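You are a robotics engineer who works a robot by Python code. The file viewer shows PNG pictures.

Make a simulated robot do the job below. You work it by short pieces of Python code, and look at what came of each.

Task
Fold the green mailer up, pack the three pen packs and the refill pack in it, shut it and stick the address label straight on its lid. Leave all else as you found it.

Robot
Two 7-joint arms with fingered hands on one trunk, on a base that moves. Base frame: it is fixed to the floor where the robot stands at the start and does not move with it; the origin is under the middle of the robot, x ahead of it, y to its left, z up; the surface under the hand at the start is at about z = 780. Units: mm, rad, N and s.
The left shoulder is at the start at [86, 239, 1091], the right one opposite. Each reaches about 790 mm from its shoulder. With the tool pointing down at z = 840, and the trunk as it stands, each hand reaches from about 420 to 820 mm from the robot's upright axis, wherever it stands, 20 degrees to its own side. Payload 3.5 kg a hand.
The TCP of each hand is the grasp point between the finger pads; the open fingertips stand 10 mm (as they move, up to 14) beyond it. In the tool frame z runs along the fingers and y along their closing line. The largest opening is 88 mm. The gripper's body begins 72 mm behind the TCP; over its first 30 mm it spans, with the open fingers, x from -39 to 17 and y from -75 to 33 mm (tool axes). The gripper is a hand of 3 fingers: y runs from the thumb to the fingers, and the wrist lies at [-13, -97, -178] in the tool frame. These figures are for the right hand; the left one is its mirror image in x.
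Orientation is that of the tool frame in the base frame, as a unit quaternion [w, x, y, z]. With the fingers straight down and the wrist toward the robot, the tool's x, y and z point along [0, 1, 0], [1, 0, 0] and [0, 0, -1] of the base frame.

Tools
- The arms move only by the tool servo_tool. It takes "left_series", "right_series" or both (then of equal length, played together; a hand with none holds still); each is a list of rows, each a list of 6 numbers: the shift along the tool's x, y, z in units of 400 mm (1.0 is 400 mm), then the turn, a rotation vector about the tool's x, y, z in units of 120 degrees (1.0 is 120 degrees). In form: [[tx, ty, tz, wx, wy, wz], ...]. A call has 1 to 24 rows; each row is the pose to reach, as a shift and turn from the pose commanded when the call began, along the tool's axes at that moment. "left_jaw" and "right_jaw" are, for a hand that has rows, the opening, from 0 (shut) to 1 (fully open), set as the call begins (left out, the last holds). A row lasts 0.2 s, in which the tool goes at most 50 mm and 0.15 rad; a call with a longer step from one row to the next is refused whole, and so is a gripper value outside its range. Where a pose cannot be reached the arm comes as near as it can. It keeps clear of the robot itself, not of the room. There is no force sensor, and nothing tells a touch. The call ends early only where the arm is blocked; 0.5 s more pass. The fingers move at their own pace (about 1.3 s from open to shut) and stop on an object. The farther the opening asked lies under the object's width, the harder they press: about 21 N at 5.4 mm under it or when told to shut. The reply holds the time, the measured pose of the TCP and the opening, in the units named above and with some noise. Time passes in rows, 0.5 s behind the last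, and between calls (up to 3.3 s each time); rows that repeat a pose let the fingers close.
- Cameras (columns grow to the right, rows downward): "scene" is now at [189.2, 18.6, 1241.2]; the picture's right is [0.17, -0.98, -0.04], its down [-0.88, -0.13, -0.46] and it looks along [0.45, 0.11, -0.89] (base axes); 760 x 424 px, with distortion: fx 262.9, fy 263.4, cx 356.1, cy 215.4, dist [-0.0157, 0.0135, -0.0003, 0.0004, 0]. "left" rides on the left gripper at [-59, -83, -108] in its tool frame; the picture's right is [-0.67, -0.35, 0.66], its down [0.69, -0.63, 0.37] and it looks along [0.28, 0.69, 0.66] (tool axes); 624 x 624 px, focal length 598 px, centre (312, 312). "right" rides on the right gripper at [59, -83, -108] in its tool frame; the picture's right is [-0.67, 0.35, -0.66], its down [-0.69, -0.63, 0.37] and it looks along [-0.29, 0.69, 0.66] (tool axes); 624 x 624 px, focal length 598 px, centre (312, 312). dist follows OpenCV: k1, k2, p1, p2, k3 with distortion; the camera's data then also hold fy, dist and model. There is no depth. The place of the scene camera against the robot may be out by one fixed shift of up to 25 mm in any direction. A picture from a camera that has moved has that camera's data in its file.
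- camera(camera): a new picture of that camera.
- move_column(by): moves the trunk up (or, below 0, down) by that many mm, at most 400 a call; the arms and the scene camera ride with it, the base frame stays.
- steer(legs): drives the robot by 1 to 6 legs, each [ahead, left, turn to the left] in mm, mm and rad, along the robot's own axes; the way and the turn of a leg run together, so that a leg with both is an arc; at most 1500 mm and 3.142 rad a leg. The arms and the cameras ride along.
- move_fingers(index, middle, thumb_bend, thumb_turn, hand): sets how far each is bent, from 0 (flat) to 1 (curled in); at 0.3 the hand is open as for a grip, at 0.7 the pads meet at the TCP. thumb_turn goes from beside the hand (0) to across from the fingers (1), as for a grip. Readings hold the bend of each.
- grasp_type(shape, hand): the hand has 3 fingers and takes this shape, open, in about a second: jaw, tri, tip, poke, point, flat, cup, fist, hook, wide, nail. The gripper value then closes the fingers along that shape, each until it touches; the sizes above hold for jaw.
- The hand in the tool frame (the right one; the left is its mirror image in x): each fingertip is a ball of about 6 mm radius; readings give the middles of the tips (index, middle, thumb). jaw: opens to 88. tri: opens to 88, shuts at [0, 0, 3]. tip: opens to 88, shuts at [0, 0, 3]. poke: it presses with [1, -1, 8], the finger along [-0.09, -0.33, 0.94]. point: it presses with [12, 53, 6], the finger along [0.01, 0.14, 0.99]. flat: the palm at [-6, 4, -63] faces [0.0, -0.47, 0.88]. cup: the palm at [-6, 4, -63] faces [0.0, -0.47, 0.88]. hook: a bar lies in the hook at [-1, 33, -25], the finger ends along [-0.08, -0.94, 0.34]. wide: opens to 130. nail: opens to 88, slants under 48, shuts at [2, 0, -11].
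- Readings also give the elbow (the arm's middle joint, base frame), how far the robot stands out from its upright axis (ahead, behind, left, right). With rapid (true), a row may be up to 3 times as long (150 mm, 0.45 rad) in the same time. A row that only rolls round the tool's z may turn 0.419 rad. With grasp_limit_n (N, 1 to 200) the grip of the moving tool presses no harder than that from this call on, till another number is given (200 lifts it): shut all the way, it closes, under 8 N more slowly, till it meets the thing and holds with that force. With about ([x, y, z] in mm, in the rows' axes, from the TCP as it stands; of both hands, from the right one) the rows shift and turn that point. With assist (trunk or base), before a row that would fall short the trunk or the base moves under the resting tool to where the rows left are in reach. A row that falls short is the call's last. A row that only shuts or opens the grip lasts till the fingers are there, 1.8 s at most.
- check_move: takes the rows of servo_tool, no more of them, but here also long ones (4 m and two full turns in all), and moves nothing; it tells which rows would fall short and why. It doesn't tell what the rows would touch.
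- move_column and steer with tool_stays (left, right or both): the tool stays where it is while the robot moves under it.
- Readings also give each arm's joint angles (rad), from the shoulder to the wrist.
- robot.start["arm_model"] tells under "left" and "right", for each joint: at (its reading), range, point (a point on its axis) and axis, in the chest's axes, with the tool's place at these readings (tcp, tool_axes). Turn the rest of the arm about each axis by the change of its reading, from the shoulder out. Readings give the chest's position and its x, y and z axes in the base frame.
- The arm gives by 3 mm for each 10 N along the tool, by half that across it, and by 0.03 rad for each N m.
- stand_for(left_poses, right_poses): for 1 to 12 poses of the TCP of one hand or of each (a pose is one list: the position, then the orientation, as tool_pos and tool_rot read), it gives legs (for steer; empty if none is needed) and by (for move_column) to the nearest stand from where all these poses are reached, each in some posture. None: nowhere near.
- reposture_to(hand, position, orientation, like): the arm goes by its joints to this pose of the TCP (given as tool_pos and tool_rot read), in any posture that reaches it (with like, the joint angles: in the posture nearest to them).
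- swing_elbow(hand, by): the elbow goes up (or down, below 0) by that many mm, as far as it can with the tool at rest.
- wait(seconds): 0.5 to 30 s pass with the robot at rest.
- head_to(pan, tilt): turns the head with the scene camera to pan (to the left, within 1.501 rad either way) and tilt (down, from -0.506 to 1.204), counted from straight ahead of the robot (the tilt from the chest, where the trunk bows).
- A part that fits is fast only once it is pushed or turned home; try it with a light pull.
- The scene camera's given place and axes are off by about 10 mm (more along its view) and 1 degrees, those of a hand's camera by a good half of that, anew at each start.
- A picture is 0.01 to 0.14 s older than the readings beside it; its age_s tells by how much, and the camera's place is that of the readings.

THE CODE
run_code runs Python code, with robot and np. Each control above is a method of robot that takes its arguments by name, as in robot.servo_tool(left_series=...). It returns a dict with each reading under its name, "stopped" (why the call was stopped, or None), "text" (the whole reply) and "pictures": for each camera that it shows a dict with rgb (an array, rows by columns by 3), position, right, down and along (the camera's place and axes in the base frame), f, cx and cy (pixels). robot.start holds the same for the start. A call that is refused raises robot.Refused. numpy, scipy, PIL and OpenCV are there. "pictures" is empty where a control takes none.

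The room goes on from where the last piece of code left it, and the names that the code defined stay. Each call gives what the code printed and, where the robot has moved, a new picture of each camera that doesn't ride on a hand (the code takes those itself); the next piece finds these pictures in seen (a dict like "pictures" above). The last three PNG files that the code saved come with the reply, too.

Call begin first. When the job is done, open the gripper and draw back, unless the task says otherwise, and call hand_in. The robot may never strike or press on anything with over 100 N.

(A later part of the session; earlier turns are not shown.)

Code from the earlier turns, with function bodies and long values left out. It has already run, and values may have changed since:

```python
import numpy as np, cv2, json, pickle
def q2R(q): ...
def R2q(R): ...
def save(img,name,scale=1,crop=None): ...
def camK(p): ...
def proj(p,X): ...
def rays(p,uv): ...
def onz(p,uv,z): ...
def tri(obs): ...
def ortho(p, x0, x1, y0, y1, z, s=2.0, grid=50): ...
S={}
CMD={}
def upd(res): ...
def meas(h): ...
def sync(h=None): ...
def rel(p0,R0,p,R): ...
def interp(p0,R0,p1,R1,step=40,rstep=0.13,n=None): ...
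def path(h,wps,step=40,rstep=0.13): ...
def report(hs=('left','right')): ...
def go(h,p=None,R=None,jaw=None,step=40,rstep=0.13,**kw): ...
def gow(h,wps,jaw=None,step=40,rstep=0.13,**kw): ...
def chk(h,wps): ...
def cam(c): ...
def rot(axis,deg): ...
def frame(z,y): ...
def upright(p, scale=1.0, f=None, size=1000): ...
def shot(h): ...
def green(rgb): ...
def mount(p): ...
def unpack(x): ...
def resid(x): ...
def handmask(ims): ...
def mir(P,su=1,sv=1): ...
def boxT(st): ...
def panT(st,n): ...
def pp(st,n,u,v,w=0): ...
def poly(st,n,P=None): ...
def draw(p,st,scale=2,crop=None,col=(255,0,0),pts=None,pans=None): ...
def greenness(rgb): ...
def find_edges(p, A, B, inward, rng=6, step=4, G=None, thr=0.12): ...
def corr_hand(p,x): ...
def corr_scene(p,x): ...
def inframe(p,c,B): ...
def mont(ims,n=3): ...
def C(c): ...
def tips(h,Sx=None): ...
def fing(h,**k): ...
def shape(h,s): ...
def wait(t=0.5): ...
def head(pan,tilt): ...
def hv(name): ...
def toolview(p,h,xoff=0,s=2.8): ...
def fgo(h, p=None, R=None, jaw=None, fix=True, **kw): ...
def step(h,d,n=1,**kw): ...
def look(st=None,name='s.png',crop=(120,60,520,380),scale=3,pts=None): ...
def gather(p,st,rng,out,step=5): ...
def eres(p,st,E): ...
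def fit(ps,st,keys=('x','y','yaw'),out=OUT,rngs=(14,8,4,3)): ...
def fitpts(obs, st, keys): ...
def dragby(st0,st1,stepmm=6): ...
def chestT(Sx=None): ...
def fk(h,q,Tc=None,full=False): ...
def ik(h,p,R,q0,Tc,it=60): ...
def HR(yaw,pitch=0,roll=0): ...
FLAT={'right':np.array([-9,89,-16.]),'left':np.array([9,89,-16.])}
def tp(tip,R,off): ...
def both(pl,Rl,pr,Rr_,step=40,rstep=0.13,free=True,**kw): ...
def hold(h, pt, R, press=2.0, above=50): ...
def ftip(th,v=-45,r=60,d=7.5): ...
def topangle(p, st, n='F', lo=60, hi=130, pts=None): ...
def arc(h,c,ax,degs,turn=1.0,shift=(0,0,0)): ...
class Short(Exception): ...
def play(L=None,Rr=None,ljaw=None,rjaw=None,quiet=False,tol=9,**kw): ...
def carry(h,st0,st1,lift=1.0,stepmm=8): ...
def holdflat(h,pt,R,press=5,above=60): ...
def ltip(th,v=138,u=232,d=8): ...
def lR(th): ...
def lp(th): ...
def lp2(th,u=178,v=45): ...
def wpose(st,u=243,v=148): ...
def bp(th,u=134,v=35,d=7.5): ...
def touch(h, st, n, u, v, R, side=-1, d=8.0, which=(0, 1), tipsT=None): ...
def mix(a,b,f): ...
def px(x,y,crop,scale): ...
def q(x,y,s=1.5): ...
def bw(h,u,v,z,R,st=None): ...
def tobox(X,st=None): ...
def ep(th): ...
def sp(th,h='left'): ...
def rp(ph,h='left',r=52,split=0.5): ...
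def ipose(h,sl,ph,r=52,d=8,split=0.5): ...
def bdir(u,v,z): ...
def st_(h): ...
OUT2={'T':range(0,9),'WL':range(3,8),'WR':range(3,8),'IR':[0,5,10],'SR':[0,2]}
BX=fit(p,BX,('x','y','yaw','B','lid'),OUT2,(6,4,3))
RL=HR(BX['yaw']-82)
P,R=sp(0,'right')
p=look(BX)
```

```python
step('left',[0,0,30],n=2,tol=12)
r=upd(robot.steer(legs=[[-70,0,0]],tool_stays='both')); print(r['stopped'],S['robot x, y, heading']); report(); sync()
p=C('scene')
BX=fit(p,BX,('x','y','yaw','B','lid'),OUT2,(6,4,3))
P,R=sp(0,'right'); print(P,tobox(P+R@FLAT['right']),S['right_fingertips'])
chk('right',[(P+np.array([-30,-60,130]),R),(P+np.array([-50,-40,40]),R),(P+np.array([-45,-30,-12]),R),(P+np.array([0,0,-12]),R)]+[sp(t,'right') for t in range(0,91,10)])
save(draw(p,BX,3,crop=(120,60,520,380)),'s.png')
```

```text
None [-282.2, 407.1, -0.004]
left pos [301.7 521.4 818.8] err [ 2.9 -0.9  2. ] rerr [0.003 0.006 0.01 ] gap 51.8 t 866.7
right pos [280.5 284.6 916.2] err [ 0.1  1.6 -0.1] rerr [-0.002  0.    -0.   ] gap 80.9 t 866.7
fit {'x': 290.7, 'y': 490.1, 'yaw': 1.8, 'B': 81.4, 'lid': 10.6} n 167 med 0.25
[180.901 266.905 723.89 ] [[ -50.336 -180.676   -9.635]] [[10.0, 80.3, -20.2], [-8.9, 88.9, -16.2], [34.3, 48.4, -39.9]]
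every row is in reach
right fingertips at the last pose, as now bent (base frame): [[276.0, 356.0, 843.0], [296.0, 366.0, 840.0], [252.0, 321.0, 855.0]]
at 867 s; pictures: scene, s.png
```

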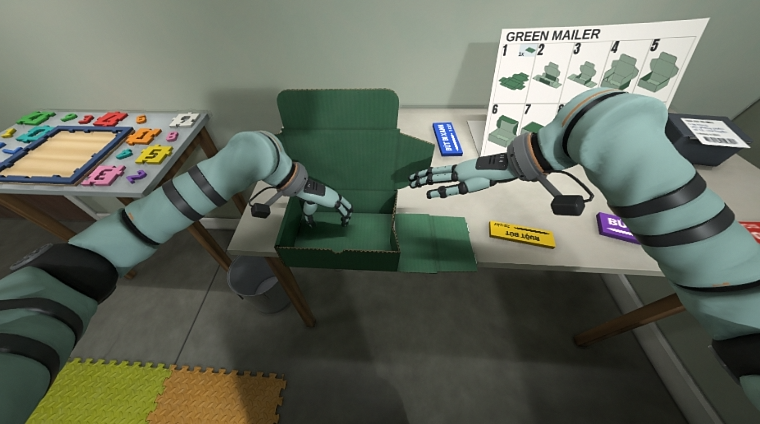

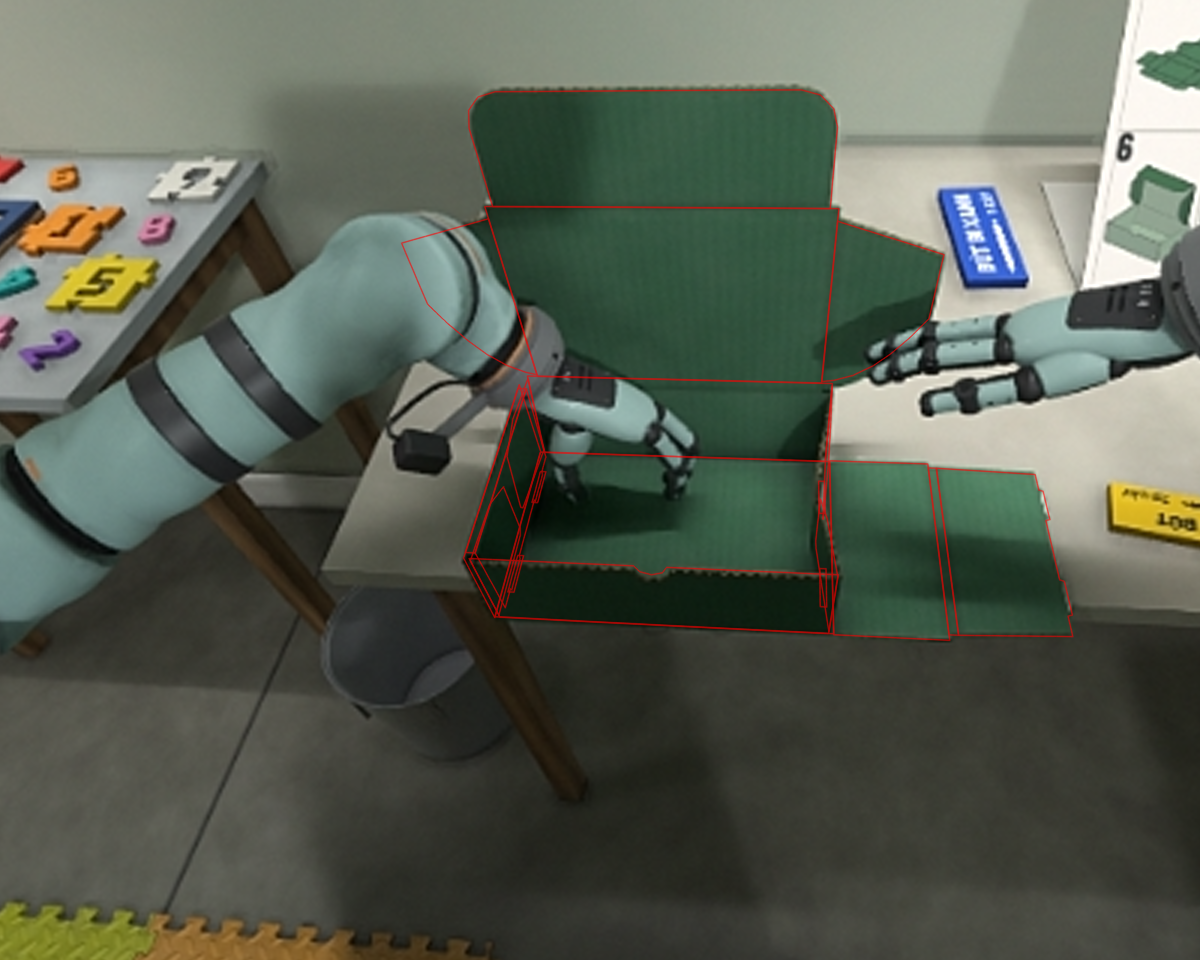

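```python
BX.update(B=86,lid=4)
cr=(120,60,520,380)
print(tobox(onz(p,[px(1085,605,cr,3),px(1190,609,cr,3),px(340,570,cr,3),px(460,575,cr,3)],779)))
sync('left'); tz=tips('left')[:,2].min()-6
step('left',[0,0,781.7-tz-4],n=3,tol=12); st_('left')
gow('right',[(P+np.array([-30,-60,130]),R),(P+np.array([-55,-40,40]),R)]); 
fgo('right',P+np.array([-50,-30,-12]),R); st_('right')
p=C('scene'); pr=C('right'); save(draw(p,BX,3,crop=cr),'s.png'); save(draw(pr,BX,1.5),'r.png')
```

```text
[[ -42.707 -285.646   -2.7  ]
 [ -42.199 -354.026   -2.7  ]
 [ -42.013  240.944   -2.7  ]
 [ -41.45   150.35    -2.7  ]]
left tcp [[11.9 31.2 11.2]] err [-0.1  0.2  6.1] tips [[12.9, -1.0, 8.3], [25.8, 0.9, 9.0], [6.2, 63.4, 8.7]] [0.47, 0.47, 0.47, 1.0]
right pos [127.2 226.7 761.5] err [ 1.3 -0.2 -2.4] rerr [-0.002 -0.009 -0.005] gap 80.9 t 870.8
right pos [130.7 236.2 711.5] err [-0.2 -0.7 -0.4] rerr [0.002 0.001 0.005] gap 80.9 t 872.1
right tcp [[-168.  -248.6  -70.2]] err [-0.2 -0.7 -0.4] tips [[-120.8, -200.2, -21.4], [-101.8, -209.5, -21.9], [-165.6, -204.1, -15.5]] [0.01, 0.0, 0.7, 0.0]
at 872 s; pictures: scene, s.png, r.png
```

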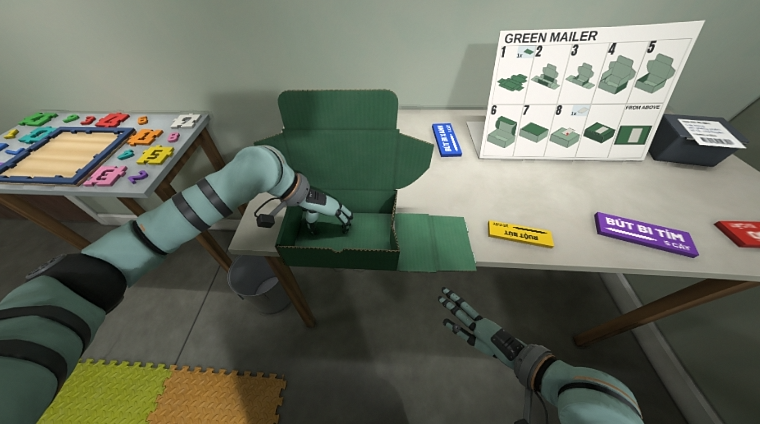

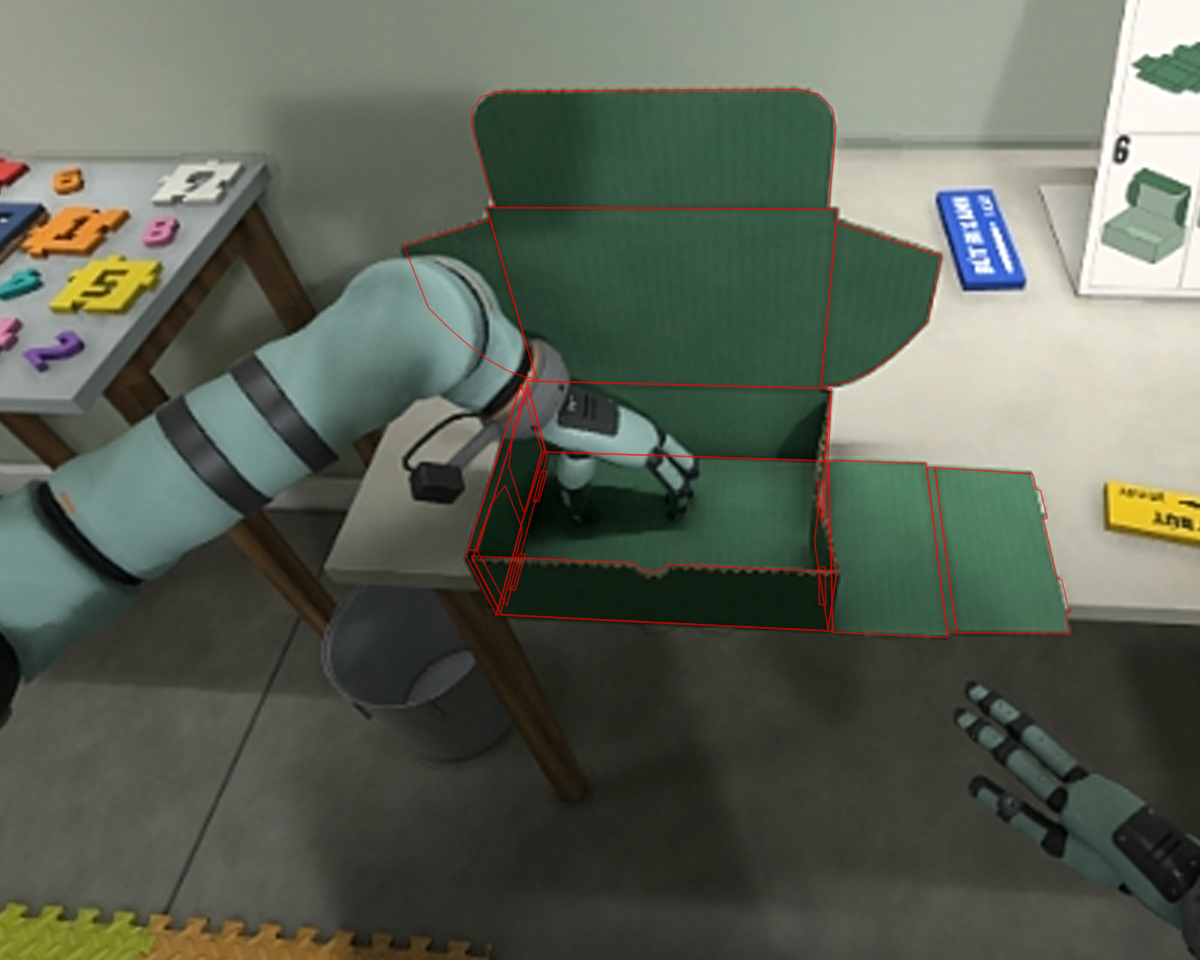

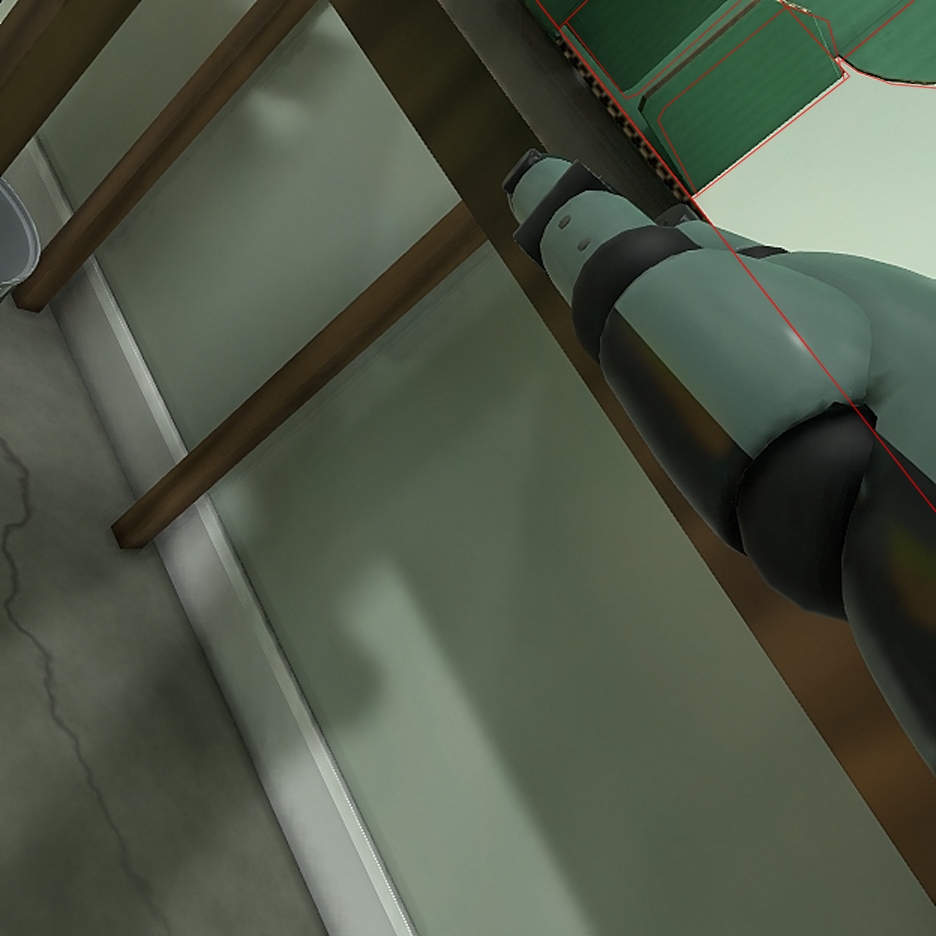

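```python
def spr(th):
    P_,R_=sp(th,'right'); return (P_+bdir(-3,0,0)*max(0,1-th/30),R_)
P,R=spr(0)
gow('right',[(P+np.array([0,0,-12]),R)],step=15); st_('right')
seq=[spr(t) for t in np.arange(0,46,3.0)]
play(Rr=seq); st_('right')
p=C('scene'); pr=C('right'); st=dict(BX,SR=45); save(draw(p,st,3,crop=cr),'s.png'); save(draw(pr,st,1.5),'r.png')
```

```text
right pos [176.5 265.8 712. ] err [-1.4 -1.   0.1] rerr [0.003 0.003 0.007] gap 80.9 t 873.3
right tcp [[-121.3 -220.5  -69.7]] err [-1.4 -1.   0.1] tips [[-74.1, -172.0, -20.9], [-55.1, -181.3, -21.4], [-118.9, -176.0, -15.0]] [0.01, 0.0, 0.7, 0.0]
right pos [255.8 246.8 775.8] err [-1.6  0.  -3.4] rerr [-0.003  0.     0.012] gap 0.0 t 877.1
right tcp [[ -42.7 -242.    -5.9]] err [-1.6  0.  -3.4] tips [[-38.8, -168.1, 32.4], [-18.5, -163.6, 27.7], [-69.6, -199.9, 43.9]] [0.0, 0.01, 0.7, 0.0]
at 877 s; pictures: scene, s.png, r.png
```

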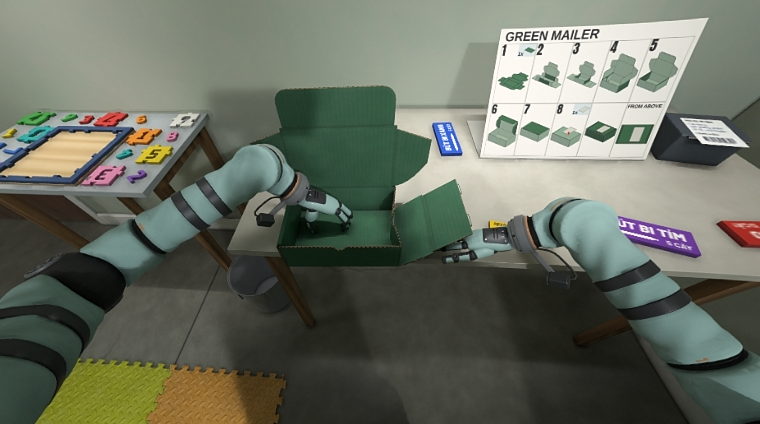

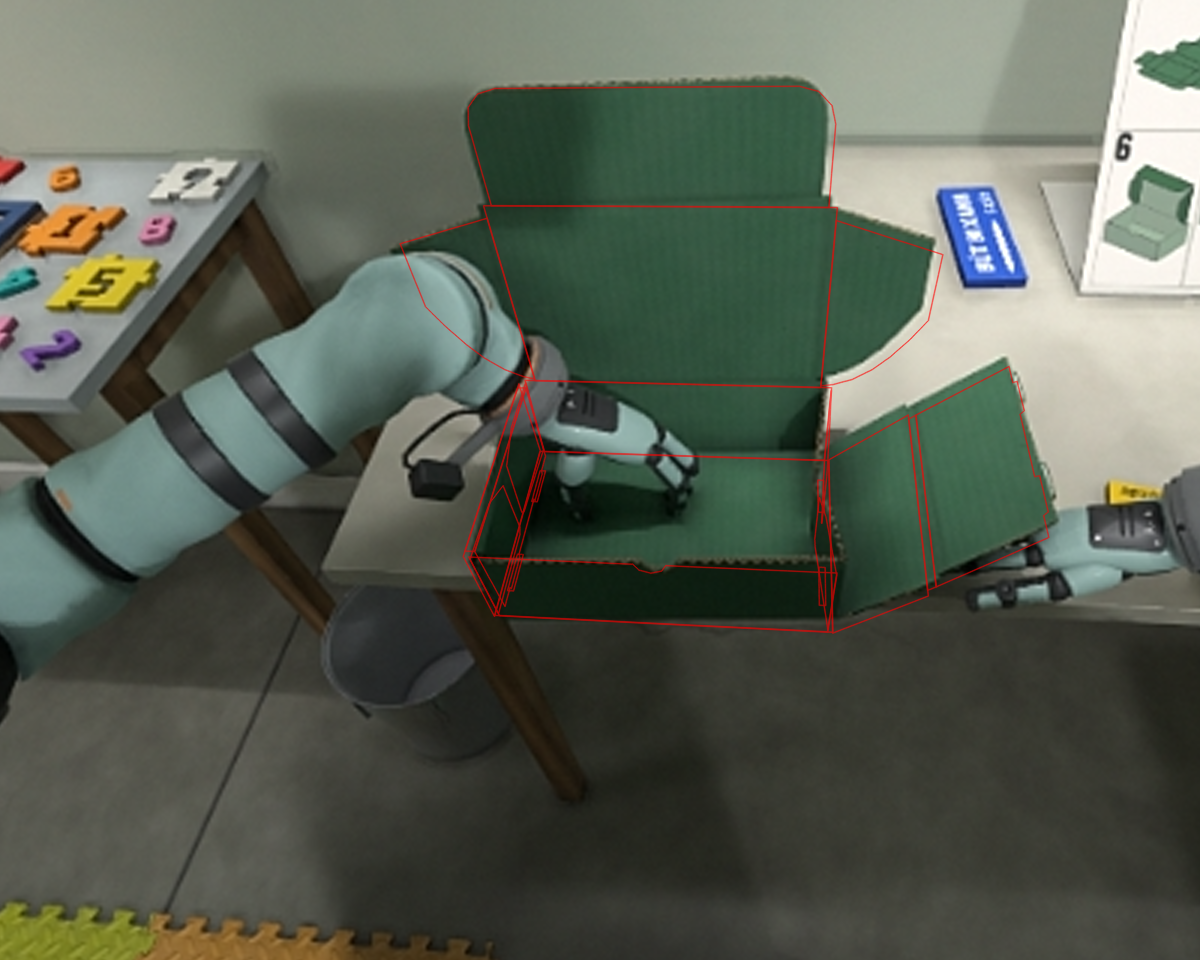

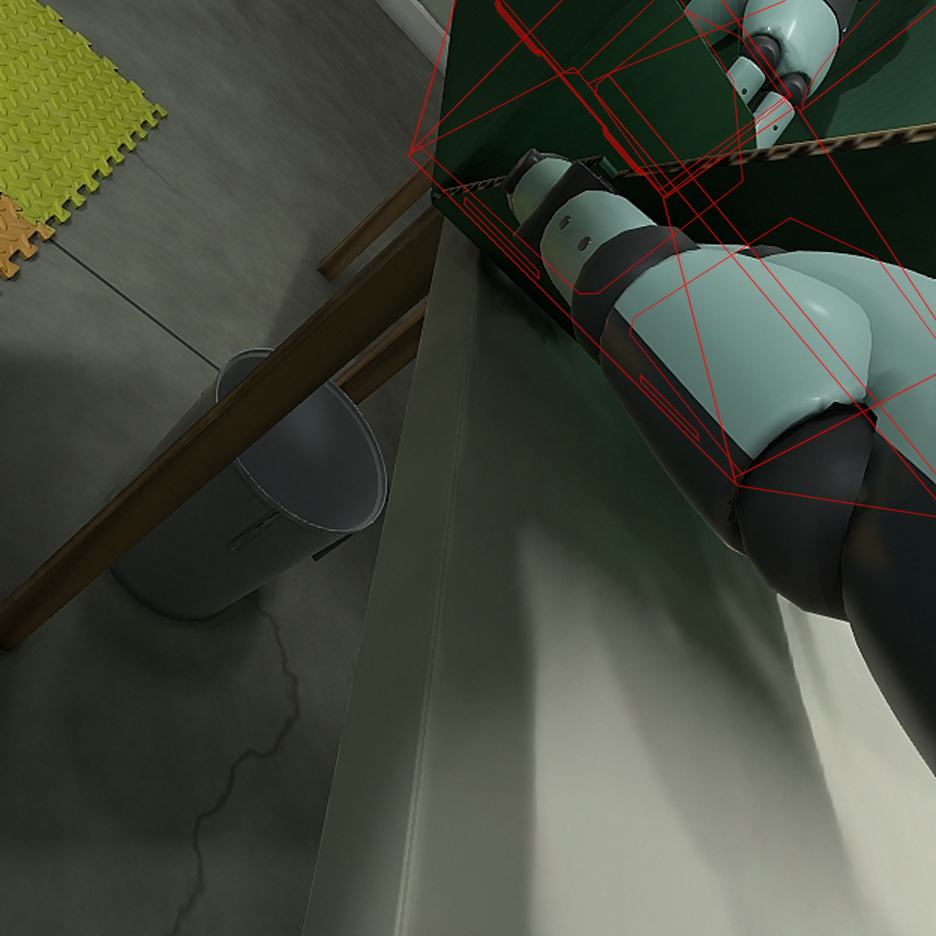

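```python
OUT3={'T':range(0,9),'WR':range(3,8),'IR':[0,5,10],'SR':[0,2]}
st=fit(p,dict(BX,SR=45,yaw=5),('x','y','yaw','SR'),OUT3,(6,4,3))
save(draw(p,st,3,crop=cr),'s.png'); save(draw(pr,st,1.5),'r.png'); st_('left')
```

```text
fit {'x': 293.4, 'y': 489.8, 'yaw': 5.0, 'SR': 42.1} n 163 med 0.22
left tcp [[15.7 34.  11.9]] err [3.6 3.2 6.8] tips [[16.4, 1.6, 9.1], [30.0, 3.4, 8.2], [9.9, 66.6, 10.3]] [0.46, 0.46, 0.46, 1.0]
at 877 s; pictures: s.png, r.png
```

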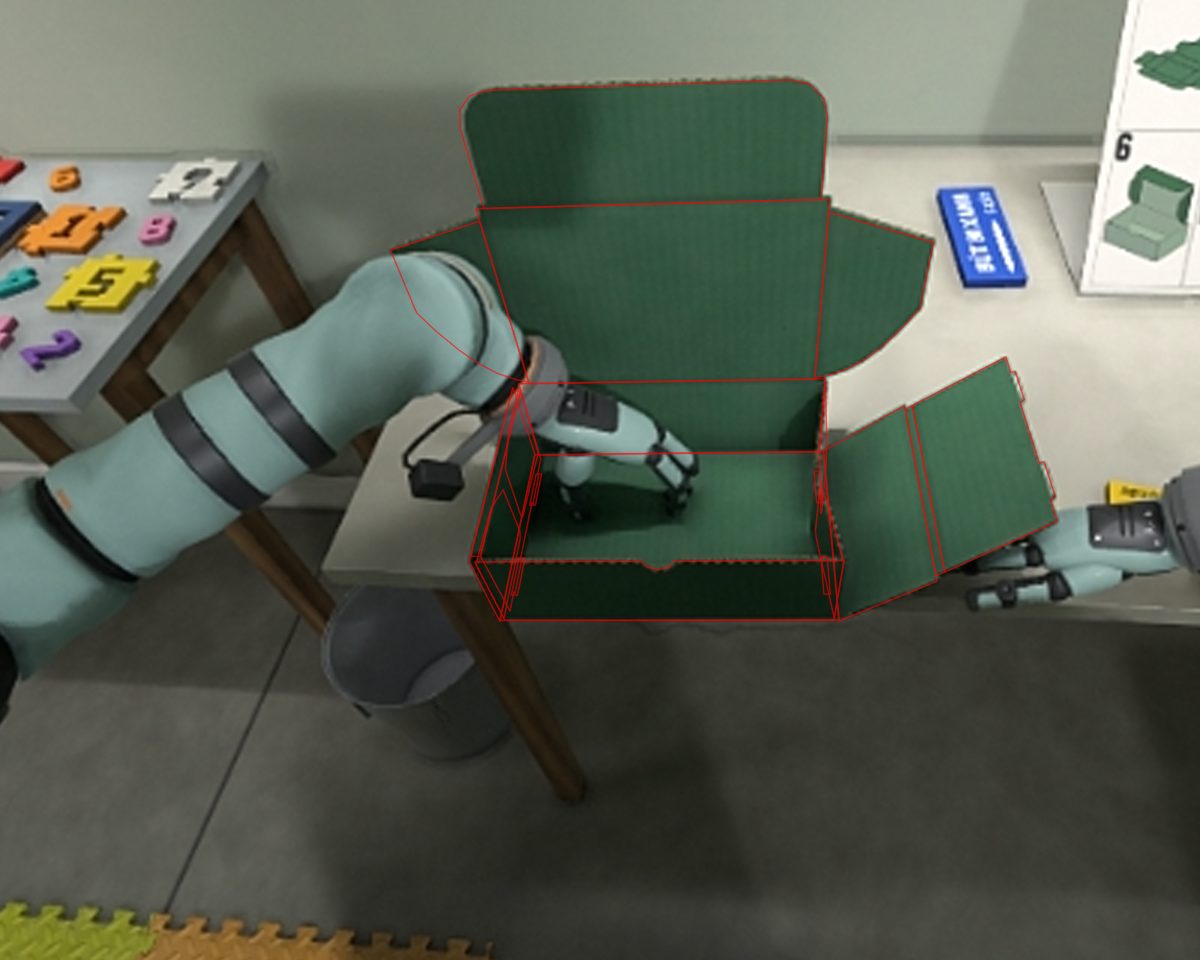

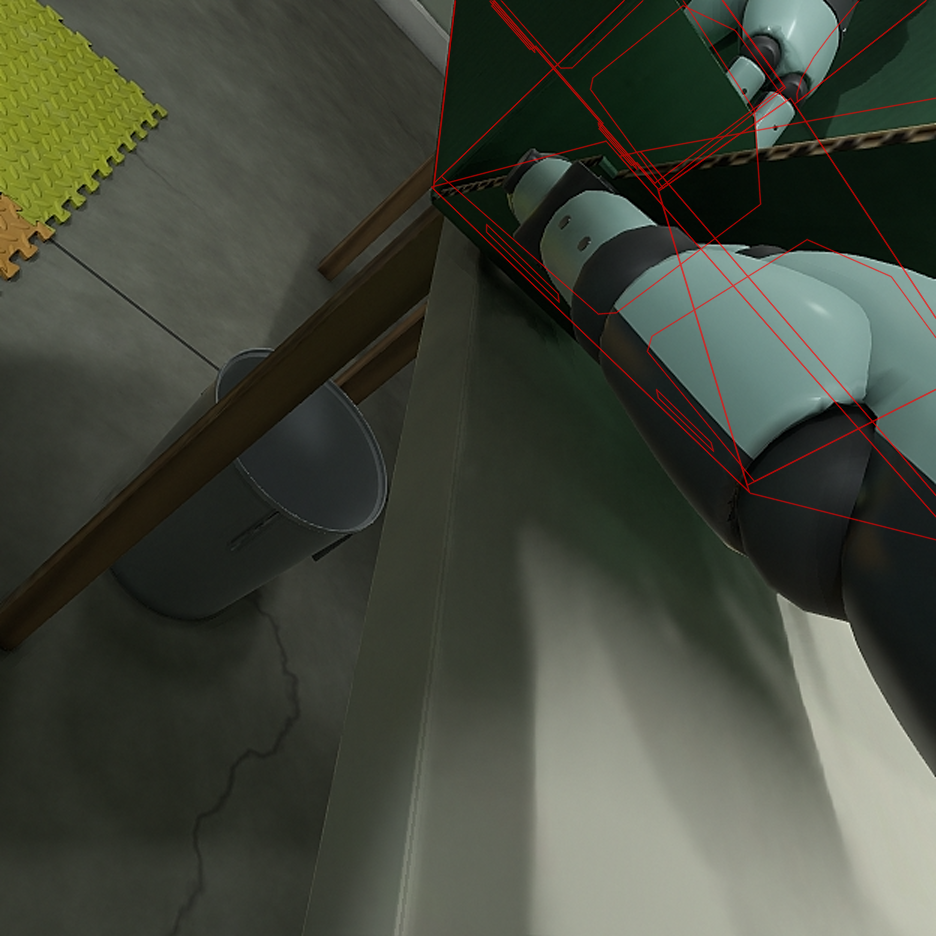

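```python
BX.update(x=st['x'],y=st['y'],yaw=st['yaw'])
print(tobox(tips('right')))
def sp2(th,u=-33):
    f=min(1,max(0,(th-8)/45))
    return touch('right',dict(BX,SR=th),'SR',u,-176,HR(BX['yaw']+(37+51*f),22-10*f),d=9)
seq=interp(*CMD['right'],*sp2(48),n=2)+[sp2(t) for t in np.arange(51,92,4.0)]
play(Rr=seq); st_('right')
wait(8)
p=C('scene'); pr=C('right'); st=fit(p,dict(BX,SR=90),('x','y','yaw'),{'T':range(0,9),'WR':range(3,8),'F':[1,6]},(6,4,3)); save(draw(p,st,3,crop=cr),'s.png'); save(draw(C('left'),st,1.5),'r.png')
```

```text
[[ -50.74  -165.12    32.436]
 [ -30.285 -161.786   27.7  ]
 [ -83.298 -195.147   43.891]]
right pos [274.7 281.  807. ] err [-1.1 -0.7 -1.4] rerr [0.003 0.006 0.008] gap 80.8 t 880.2
right tcp [[ -36.9 -206.3   25.3]] err [-1.1 -0.7 -1.4] tips [[-44.1, -131.6, 62.9], [-26.0, -124.0, 61.4], [-69.7, -167.6, 74.4]] [0.01, 0.01, 0.7, 0.0]
fit {'x': 291.4, 'y': 490.8, 'yaw': 5.0} n 136 med 0.32
at 888 s; pictures: scene, s.png, r.png
```

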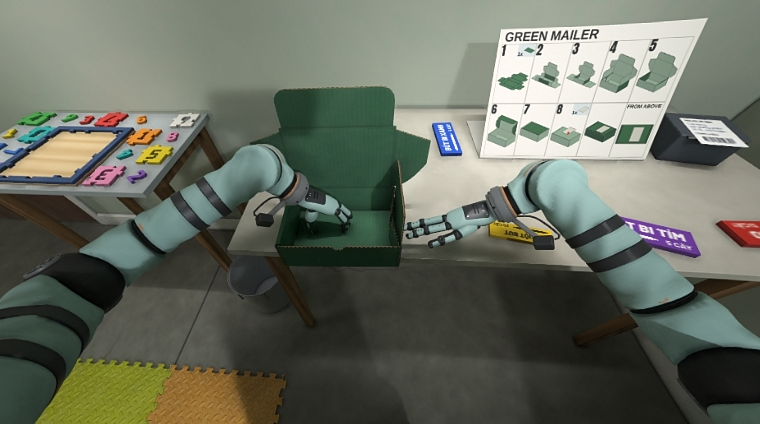

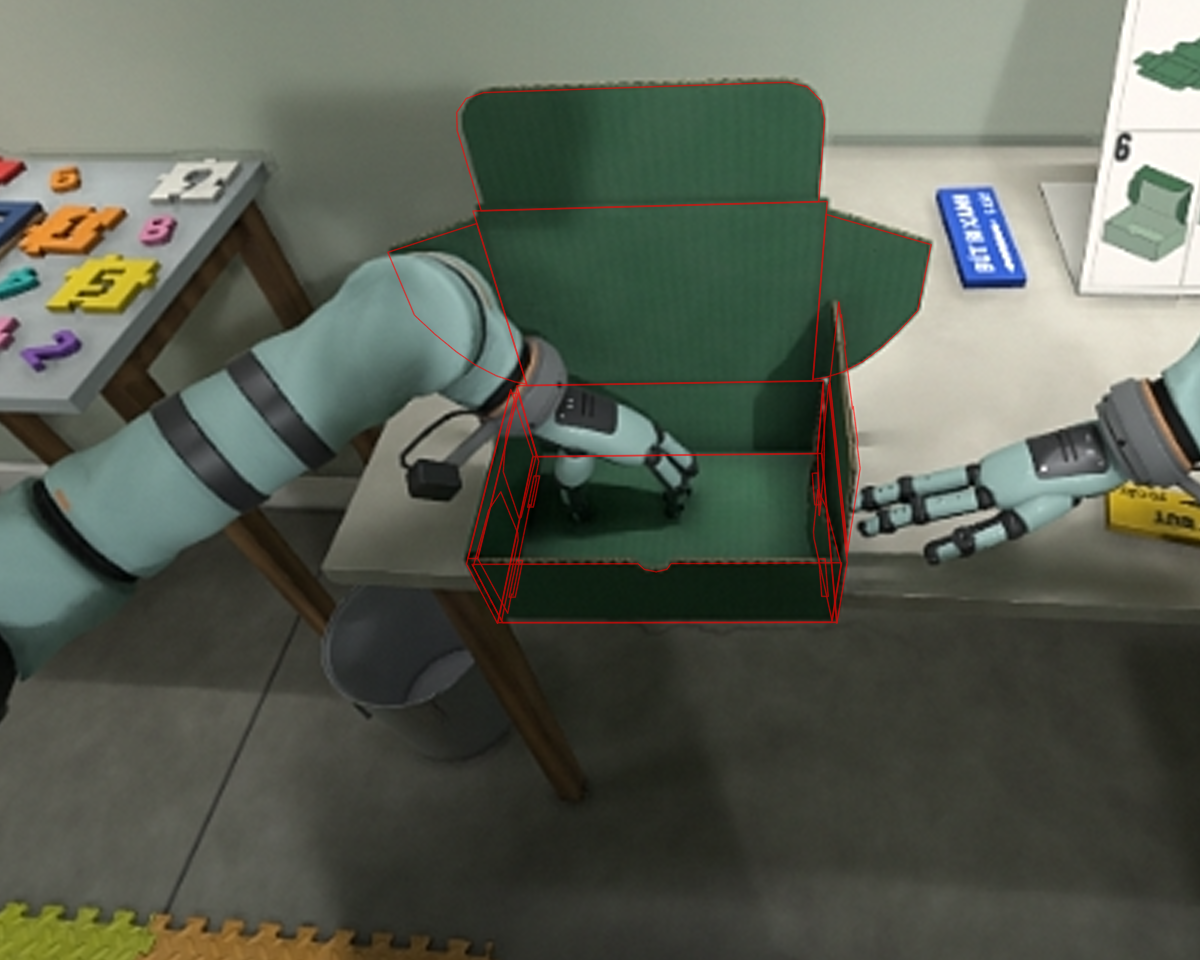

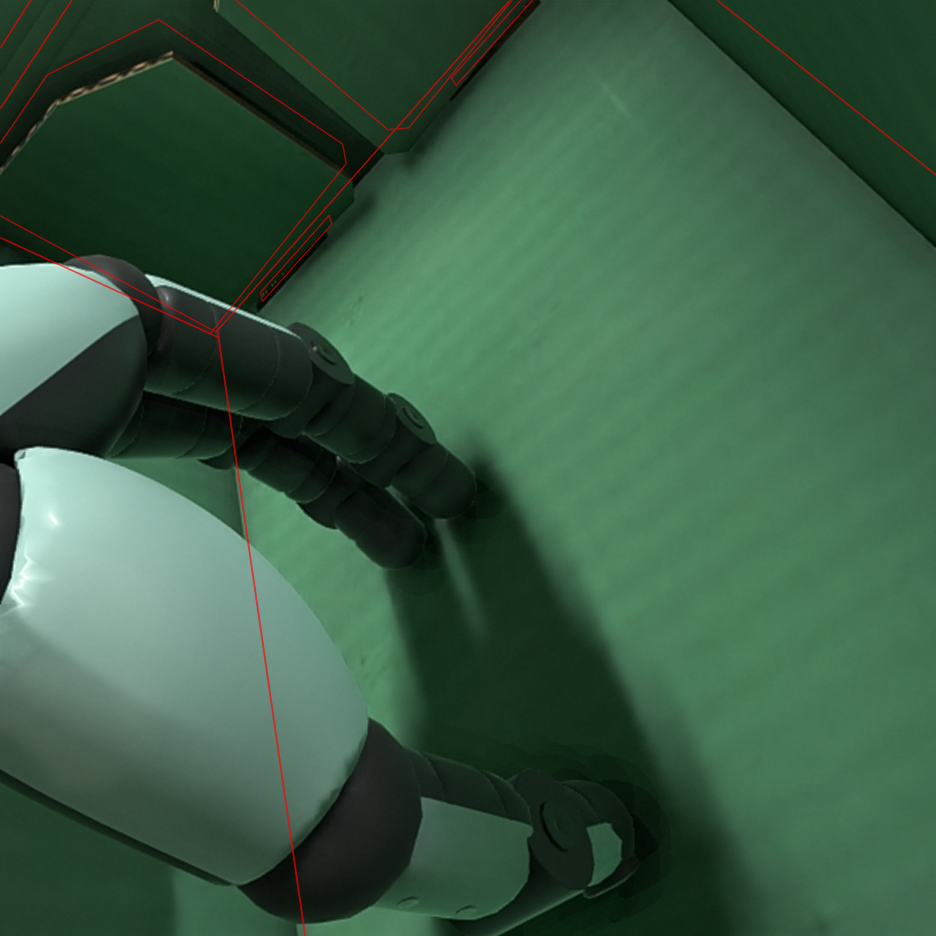

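```python
BX.update(x=292.3,y=490.5,yaw=5.0,SR=90)
def ip2(sr,d): return touch('right',dict(BX,SR=sr,TR=0,IR=0),'IR',2,-249.5,HR(BX['yaw']+90,12),d=d)
a=sp2(66); 
gow('right',[(a[0],a[1],12),(*ip2(66,14),25)]); 
p=C('scene'); save(draw(p,dict(BX,SR=72),3,crop=cr),'s0.png')
seq=[ip2(t,8) for t in (70,75,80,85,90)]+[rp(t,'right') for t in np.arange(6,91,6.)]
play(Rr=seq); st_('right')
p=C('scene'); st=dict(BX,TR=45,IR=45); save(draw(p,st,3,crop=cr),'s.png'); save(draw(C('right'),st,1.5),'r.png')
```

```text
right pos [316.6 225.5 858.2] err [-1.   0.8 -1.3] rerr [0.003 0.004 0.006] gap 80.8 t 890.2
right pos [305.8 345.7 863.3] err [-1.4  0.5 -2.3] rerr [0.002 0.009 0.002] gap 80.8 t 894.7
right tcp [[   0.8 -145.4   81.6]] err [-1.4  0.5 -2.3] tips [[-8.7, -62.5, 90.9], [9.6, -54.5, 84.3], [-33.1, -93.0, 114.5]] [0.01, 0.0, 0.7, 0.0]
at 895 s; pictures: scene, s0.png, s.png, r.png
```

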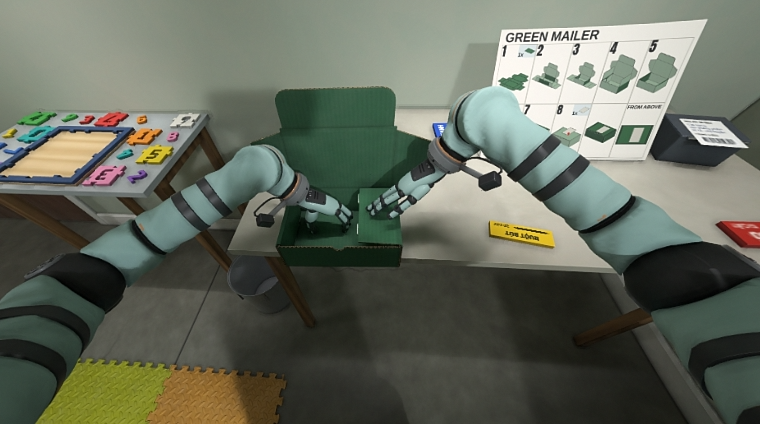

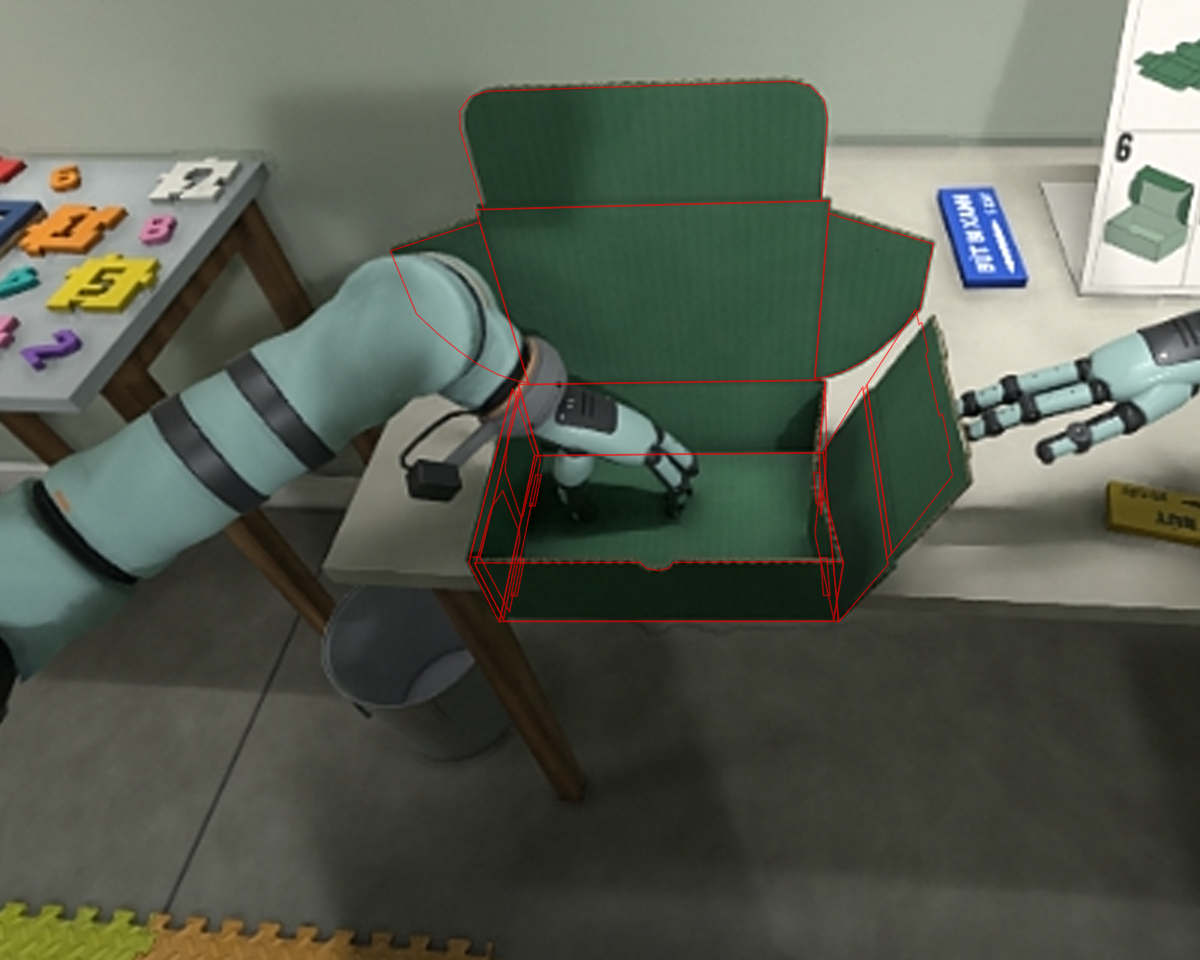

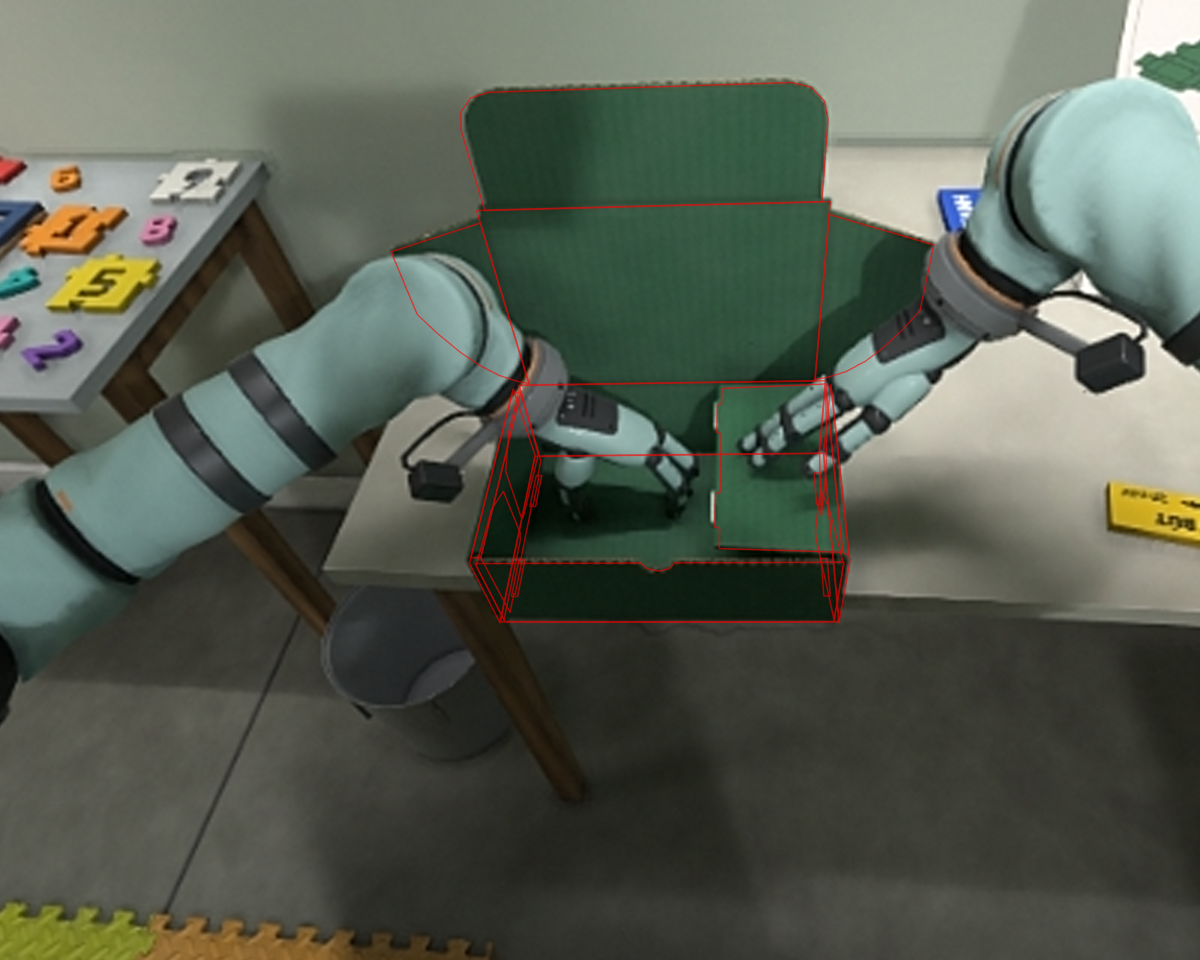

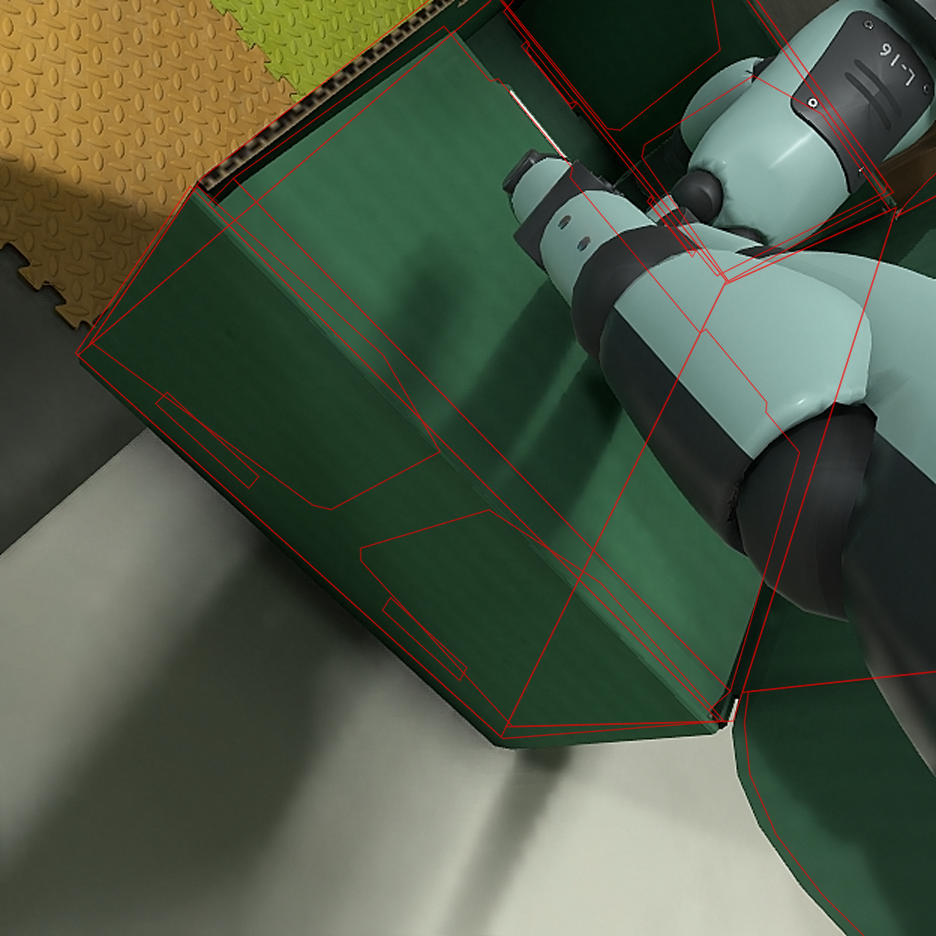

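```python
seq=[rp(t,'right',split=min(85/t,0.5+0.3*(t-90)/30)) for t in np.arange(96,143,4.6)]
play(Rr=seq); st_('right')
wait(8)
p=C('scene'); st=dict(BX,TR=85,IR=57); save(draw(p,st,3,crop=cr),'s.png'); save(mont([C('left')['rgb'],C('right')['rgb']],2),'r.png',1.2)
```

```text
right pos [305.3 339.5 845.9] err [-2.6  1.8 -3. ] rerr [0.003 0.003 0.007] gap 0.0 t 897.4
right tcp [[  -0.2 -151.6   64.2]] err [-2.6  1.8 -3. ] tips [[-10.7, -72.5, 42.4], [8.5, -66.7, 33.6], [-34.7, -91.0, 75.3]] [0.0, 0.01, 0.7, 0.0]
at 905 s; pictures: scene, s.png, r.png
```

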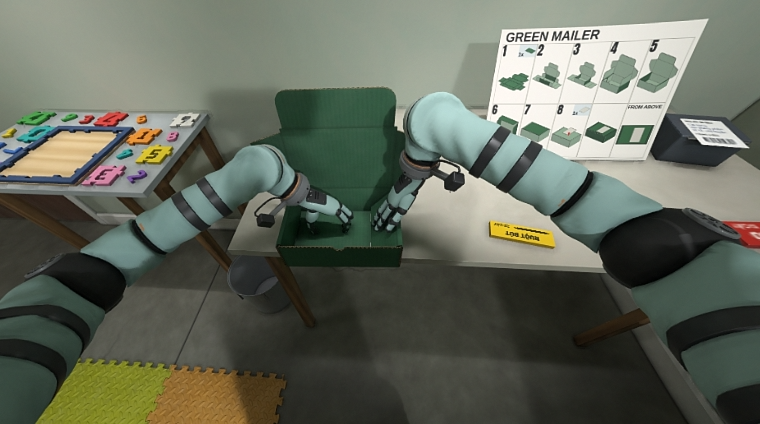

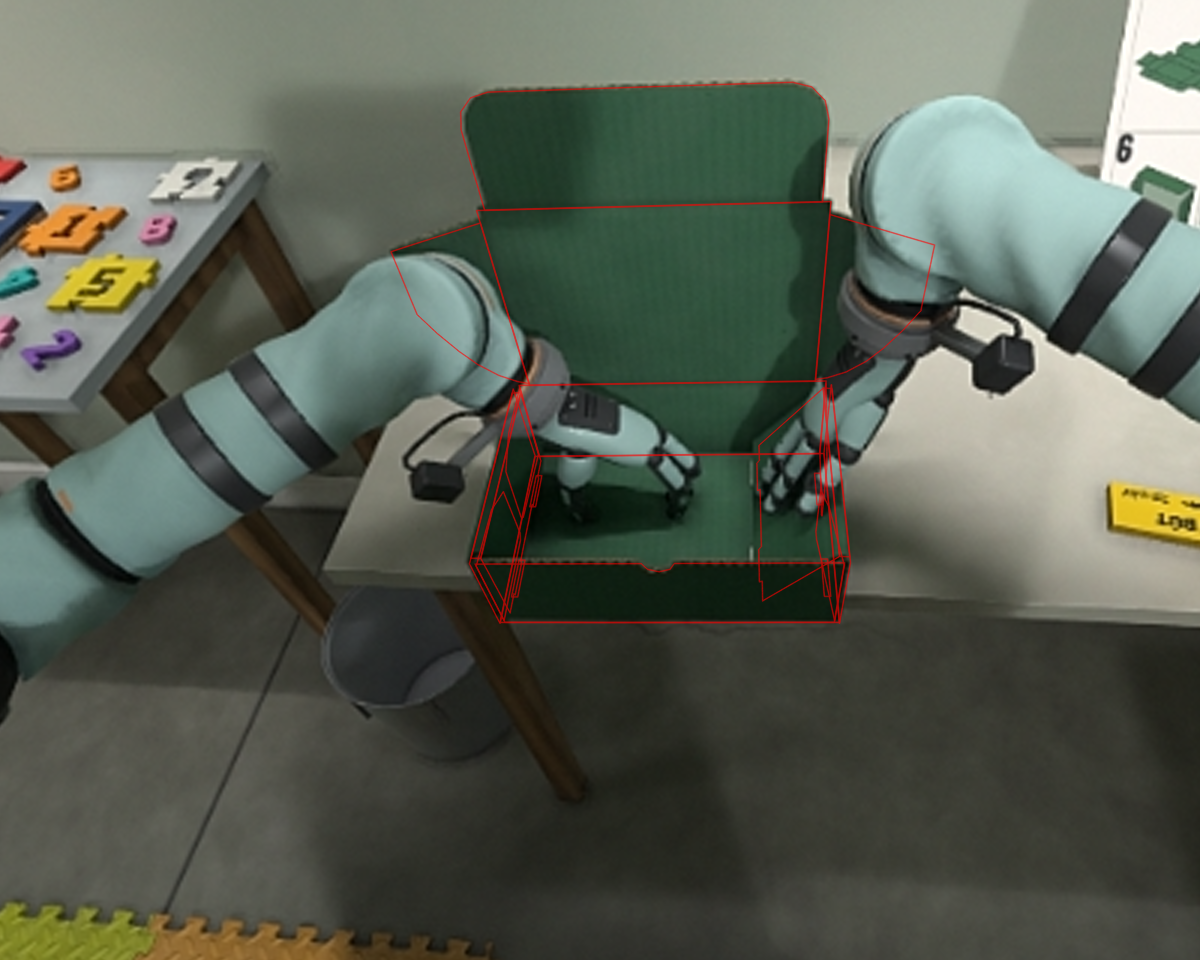

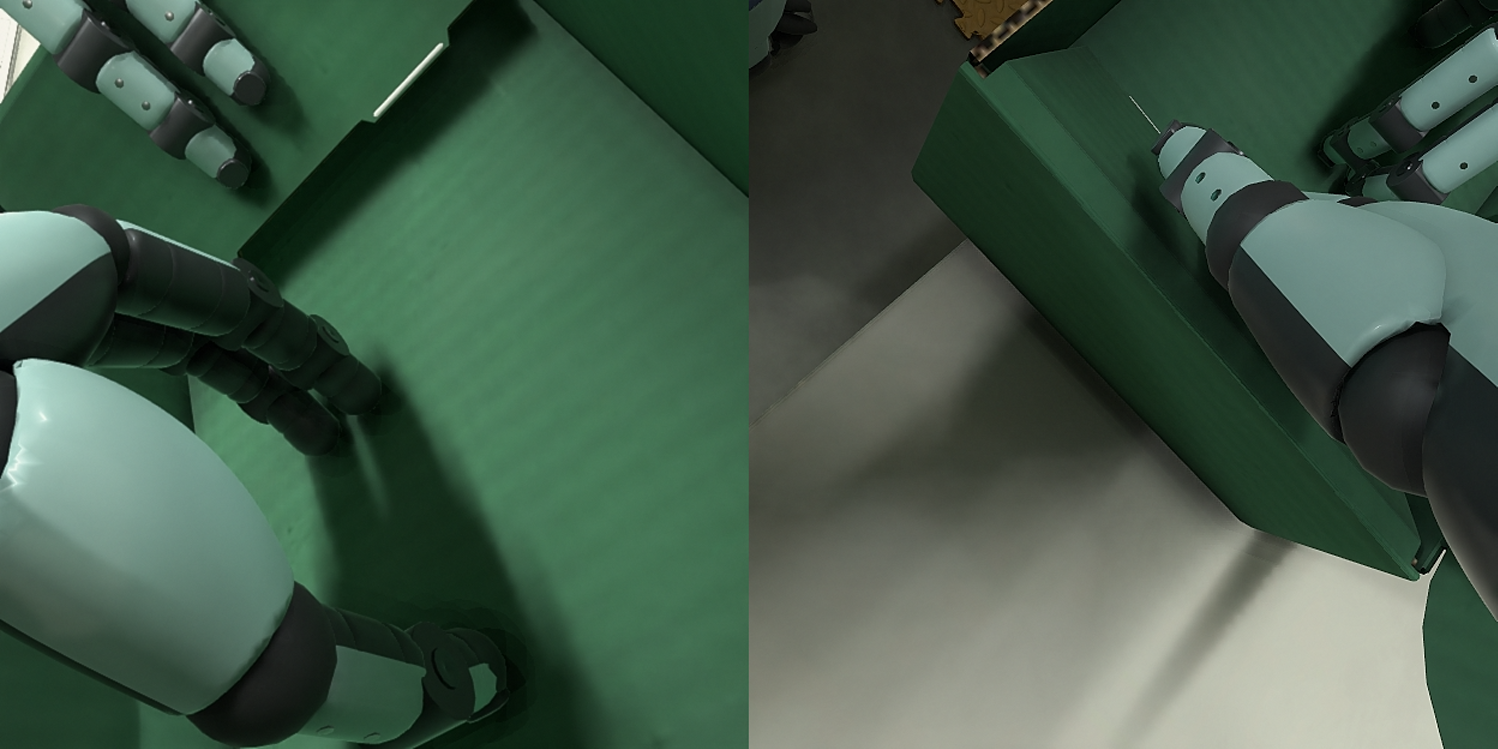

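```python
seq=[rp(t,'right',split=0.6) for t in (130,118,106,96)]
play(Rr=seq,quiet=True); step('right',[0,0,50],n=2)
shape('right','jaw'); 
RR=HR(BX['yaw']+90)
fgo('right',pp(BX,'base',0,-111,110),RR); st_('right')
p=C('scene'); pr=C('right'); pl=C('left')
st=fit([p,pr],dict(BX,SR=80,TR=65,IR=35),('SR','TR','IR'),{'IR':[0,5,10],'SR':[0]},(10,6,4))
save(draw(p,st,3,crop=cr),'s.png'); save(mont([draw(pl,st,1),draw(pr,st,1)],2),'r.png',1.2)
```

```text
right pos [300.3 378.8 891.9] err [-1.7 -1.1  0.2] rerr [-0.002 -0.006  0.005] gap 83.9 t 910.8
right tcp [[  -1.8 -112.   110.2]] err [-1.7 -1.1  0.2] tips [[-8.2, -61.6, 108.2], [6.8, -61.9, 106.9], [-1.9, -162.6, 109.6]] [0.3, 0.3, 0.12, 0.98]
fit {'SR': 73.4, 'TR': 52.4, 'IR': 48.2} n 59 med 0.82
at 911 s; pictures: scene, s.png, r.png
```

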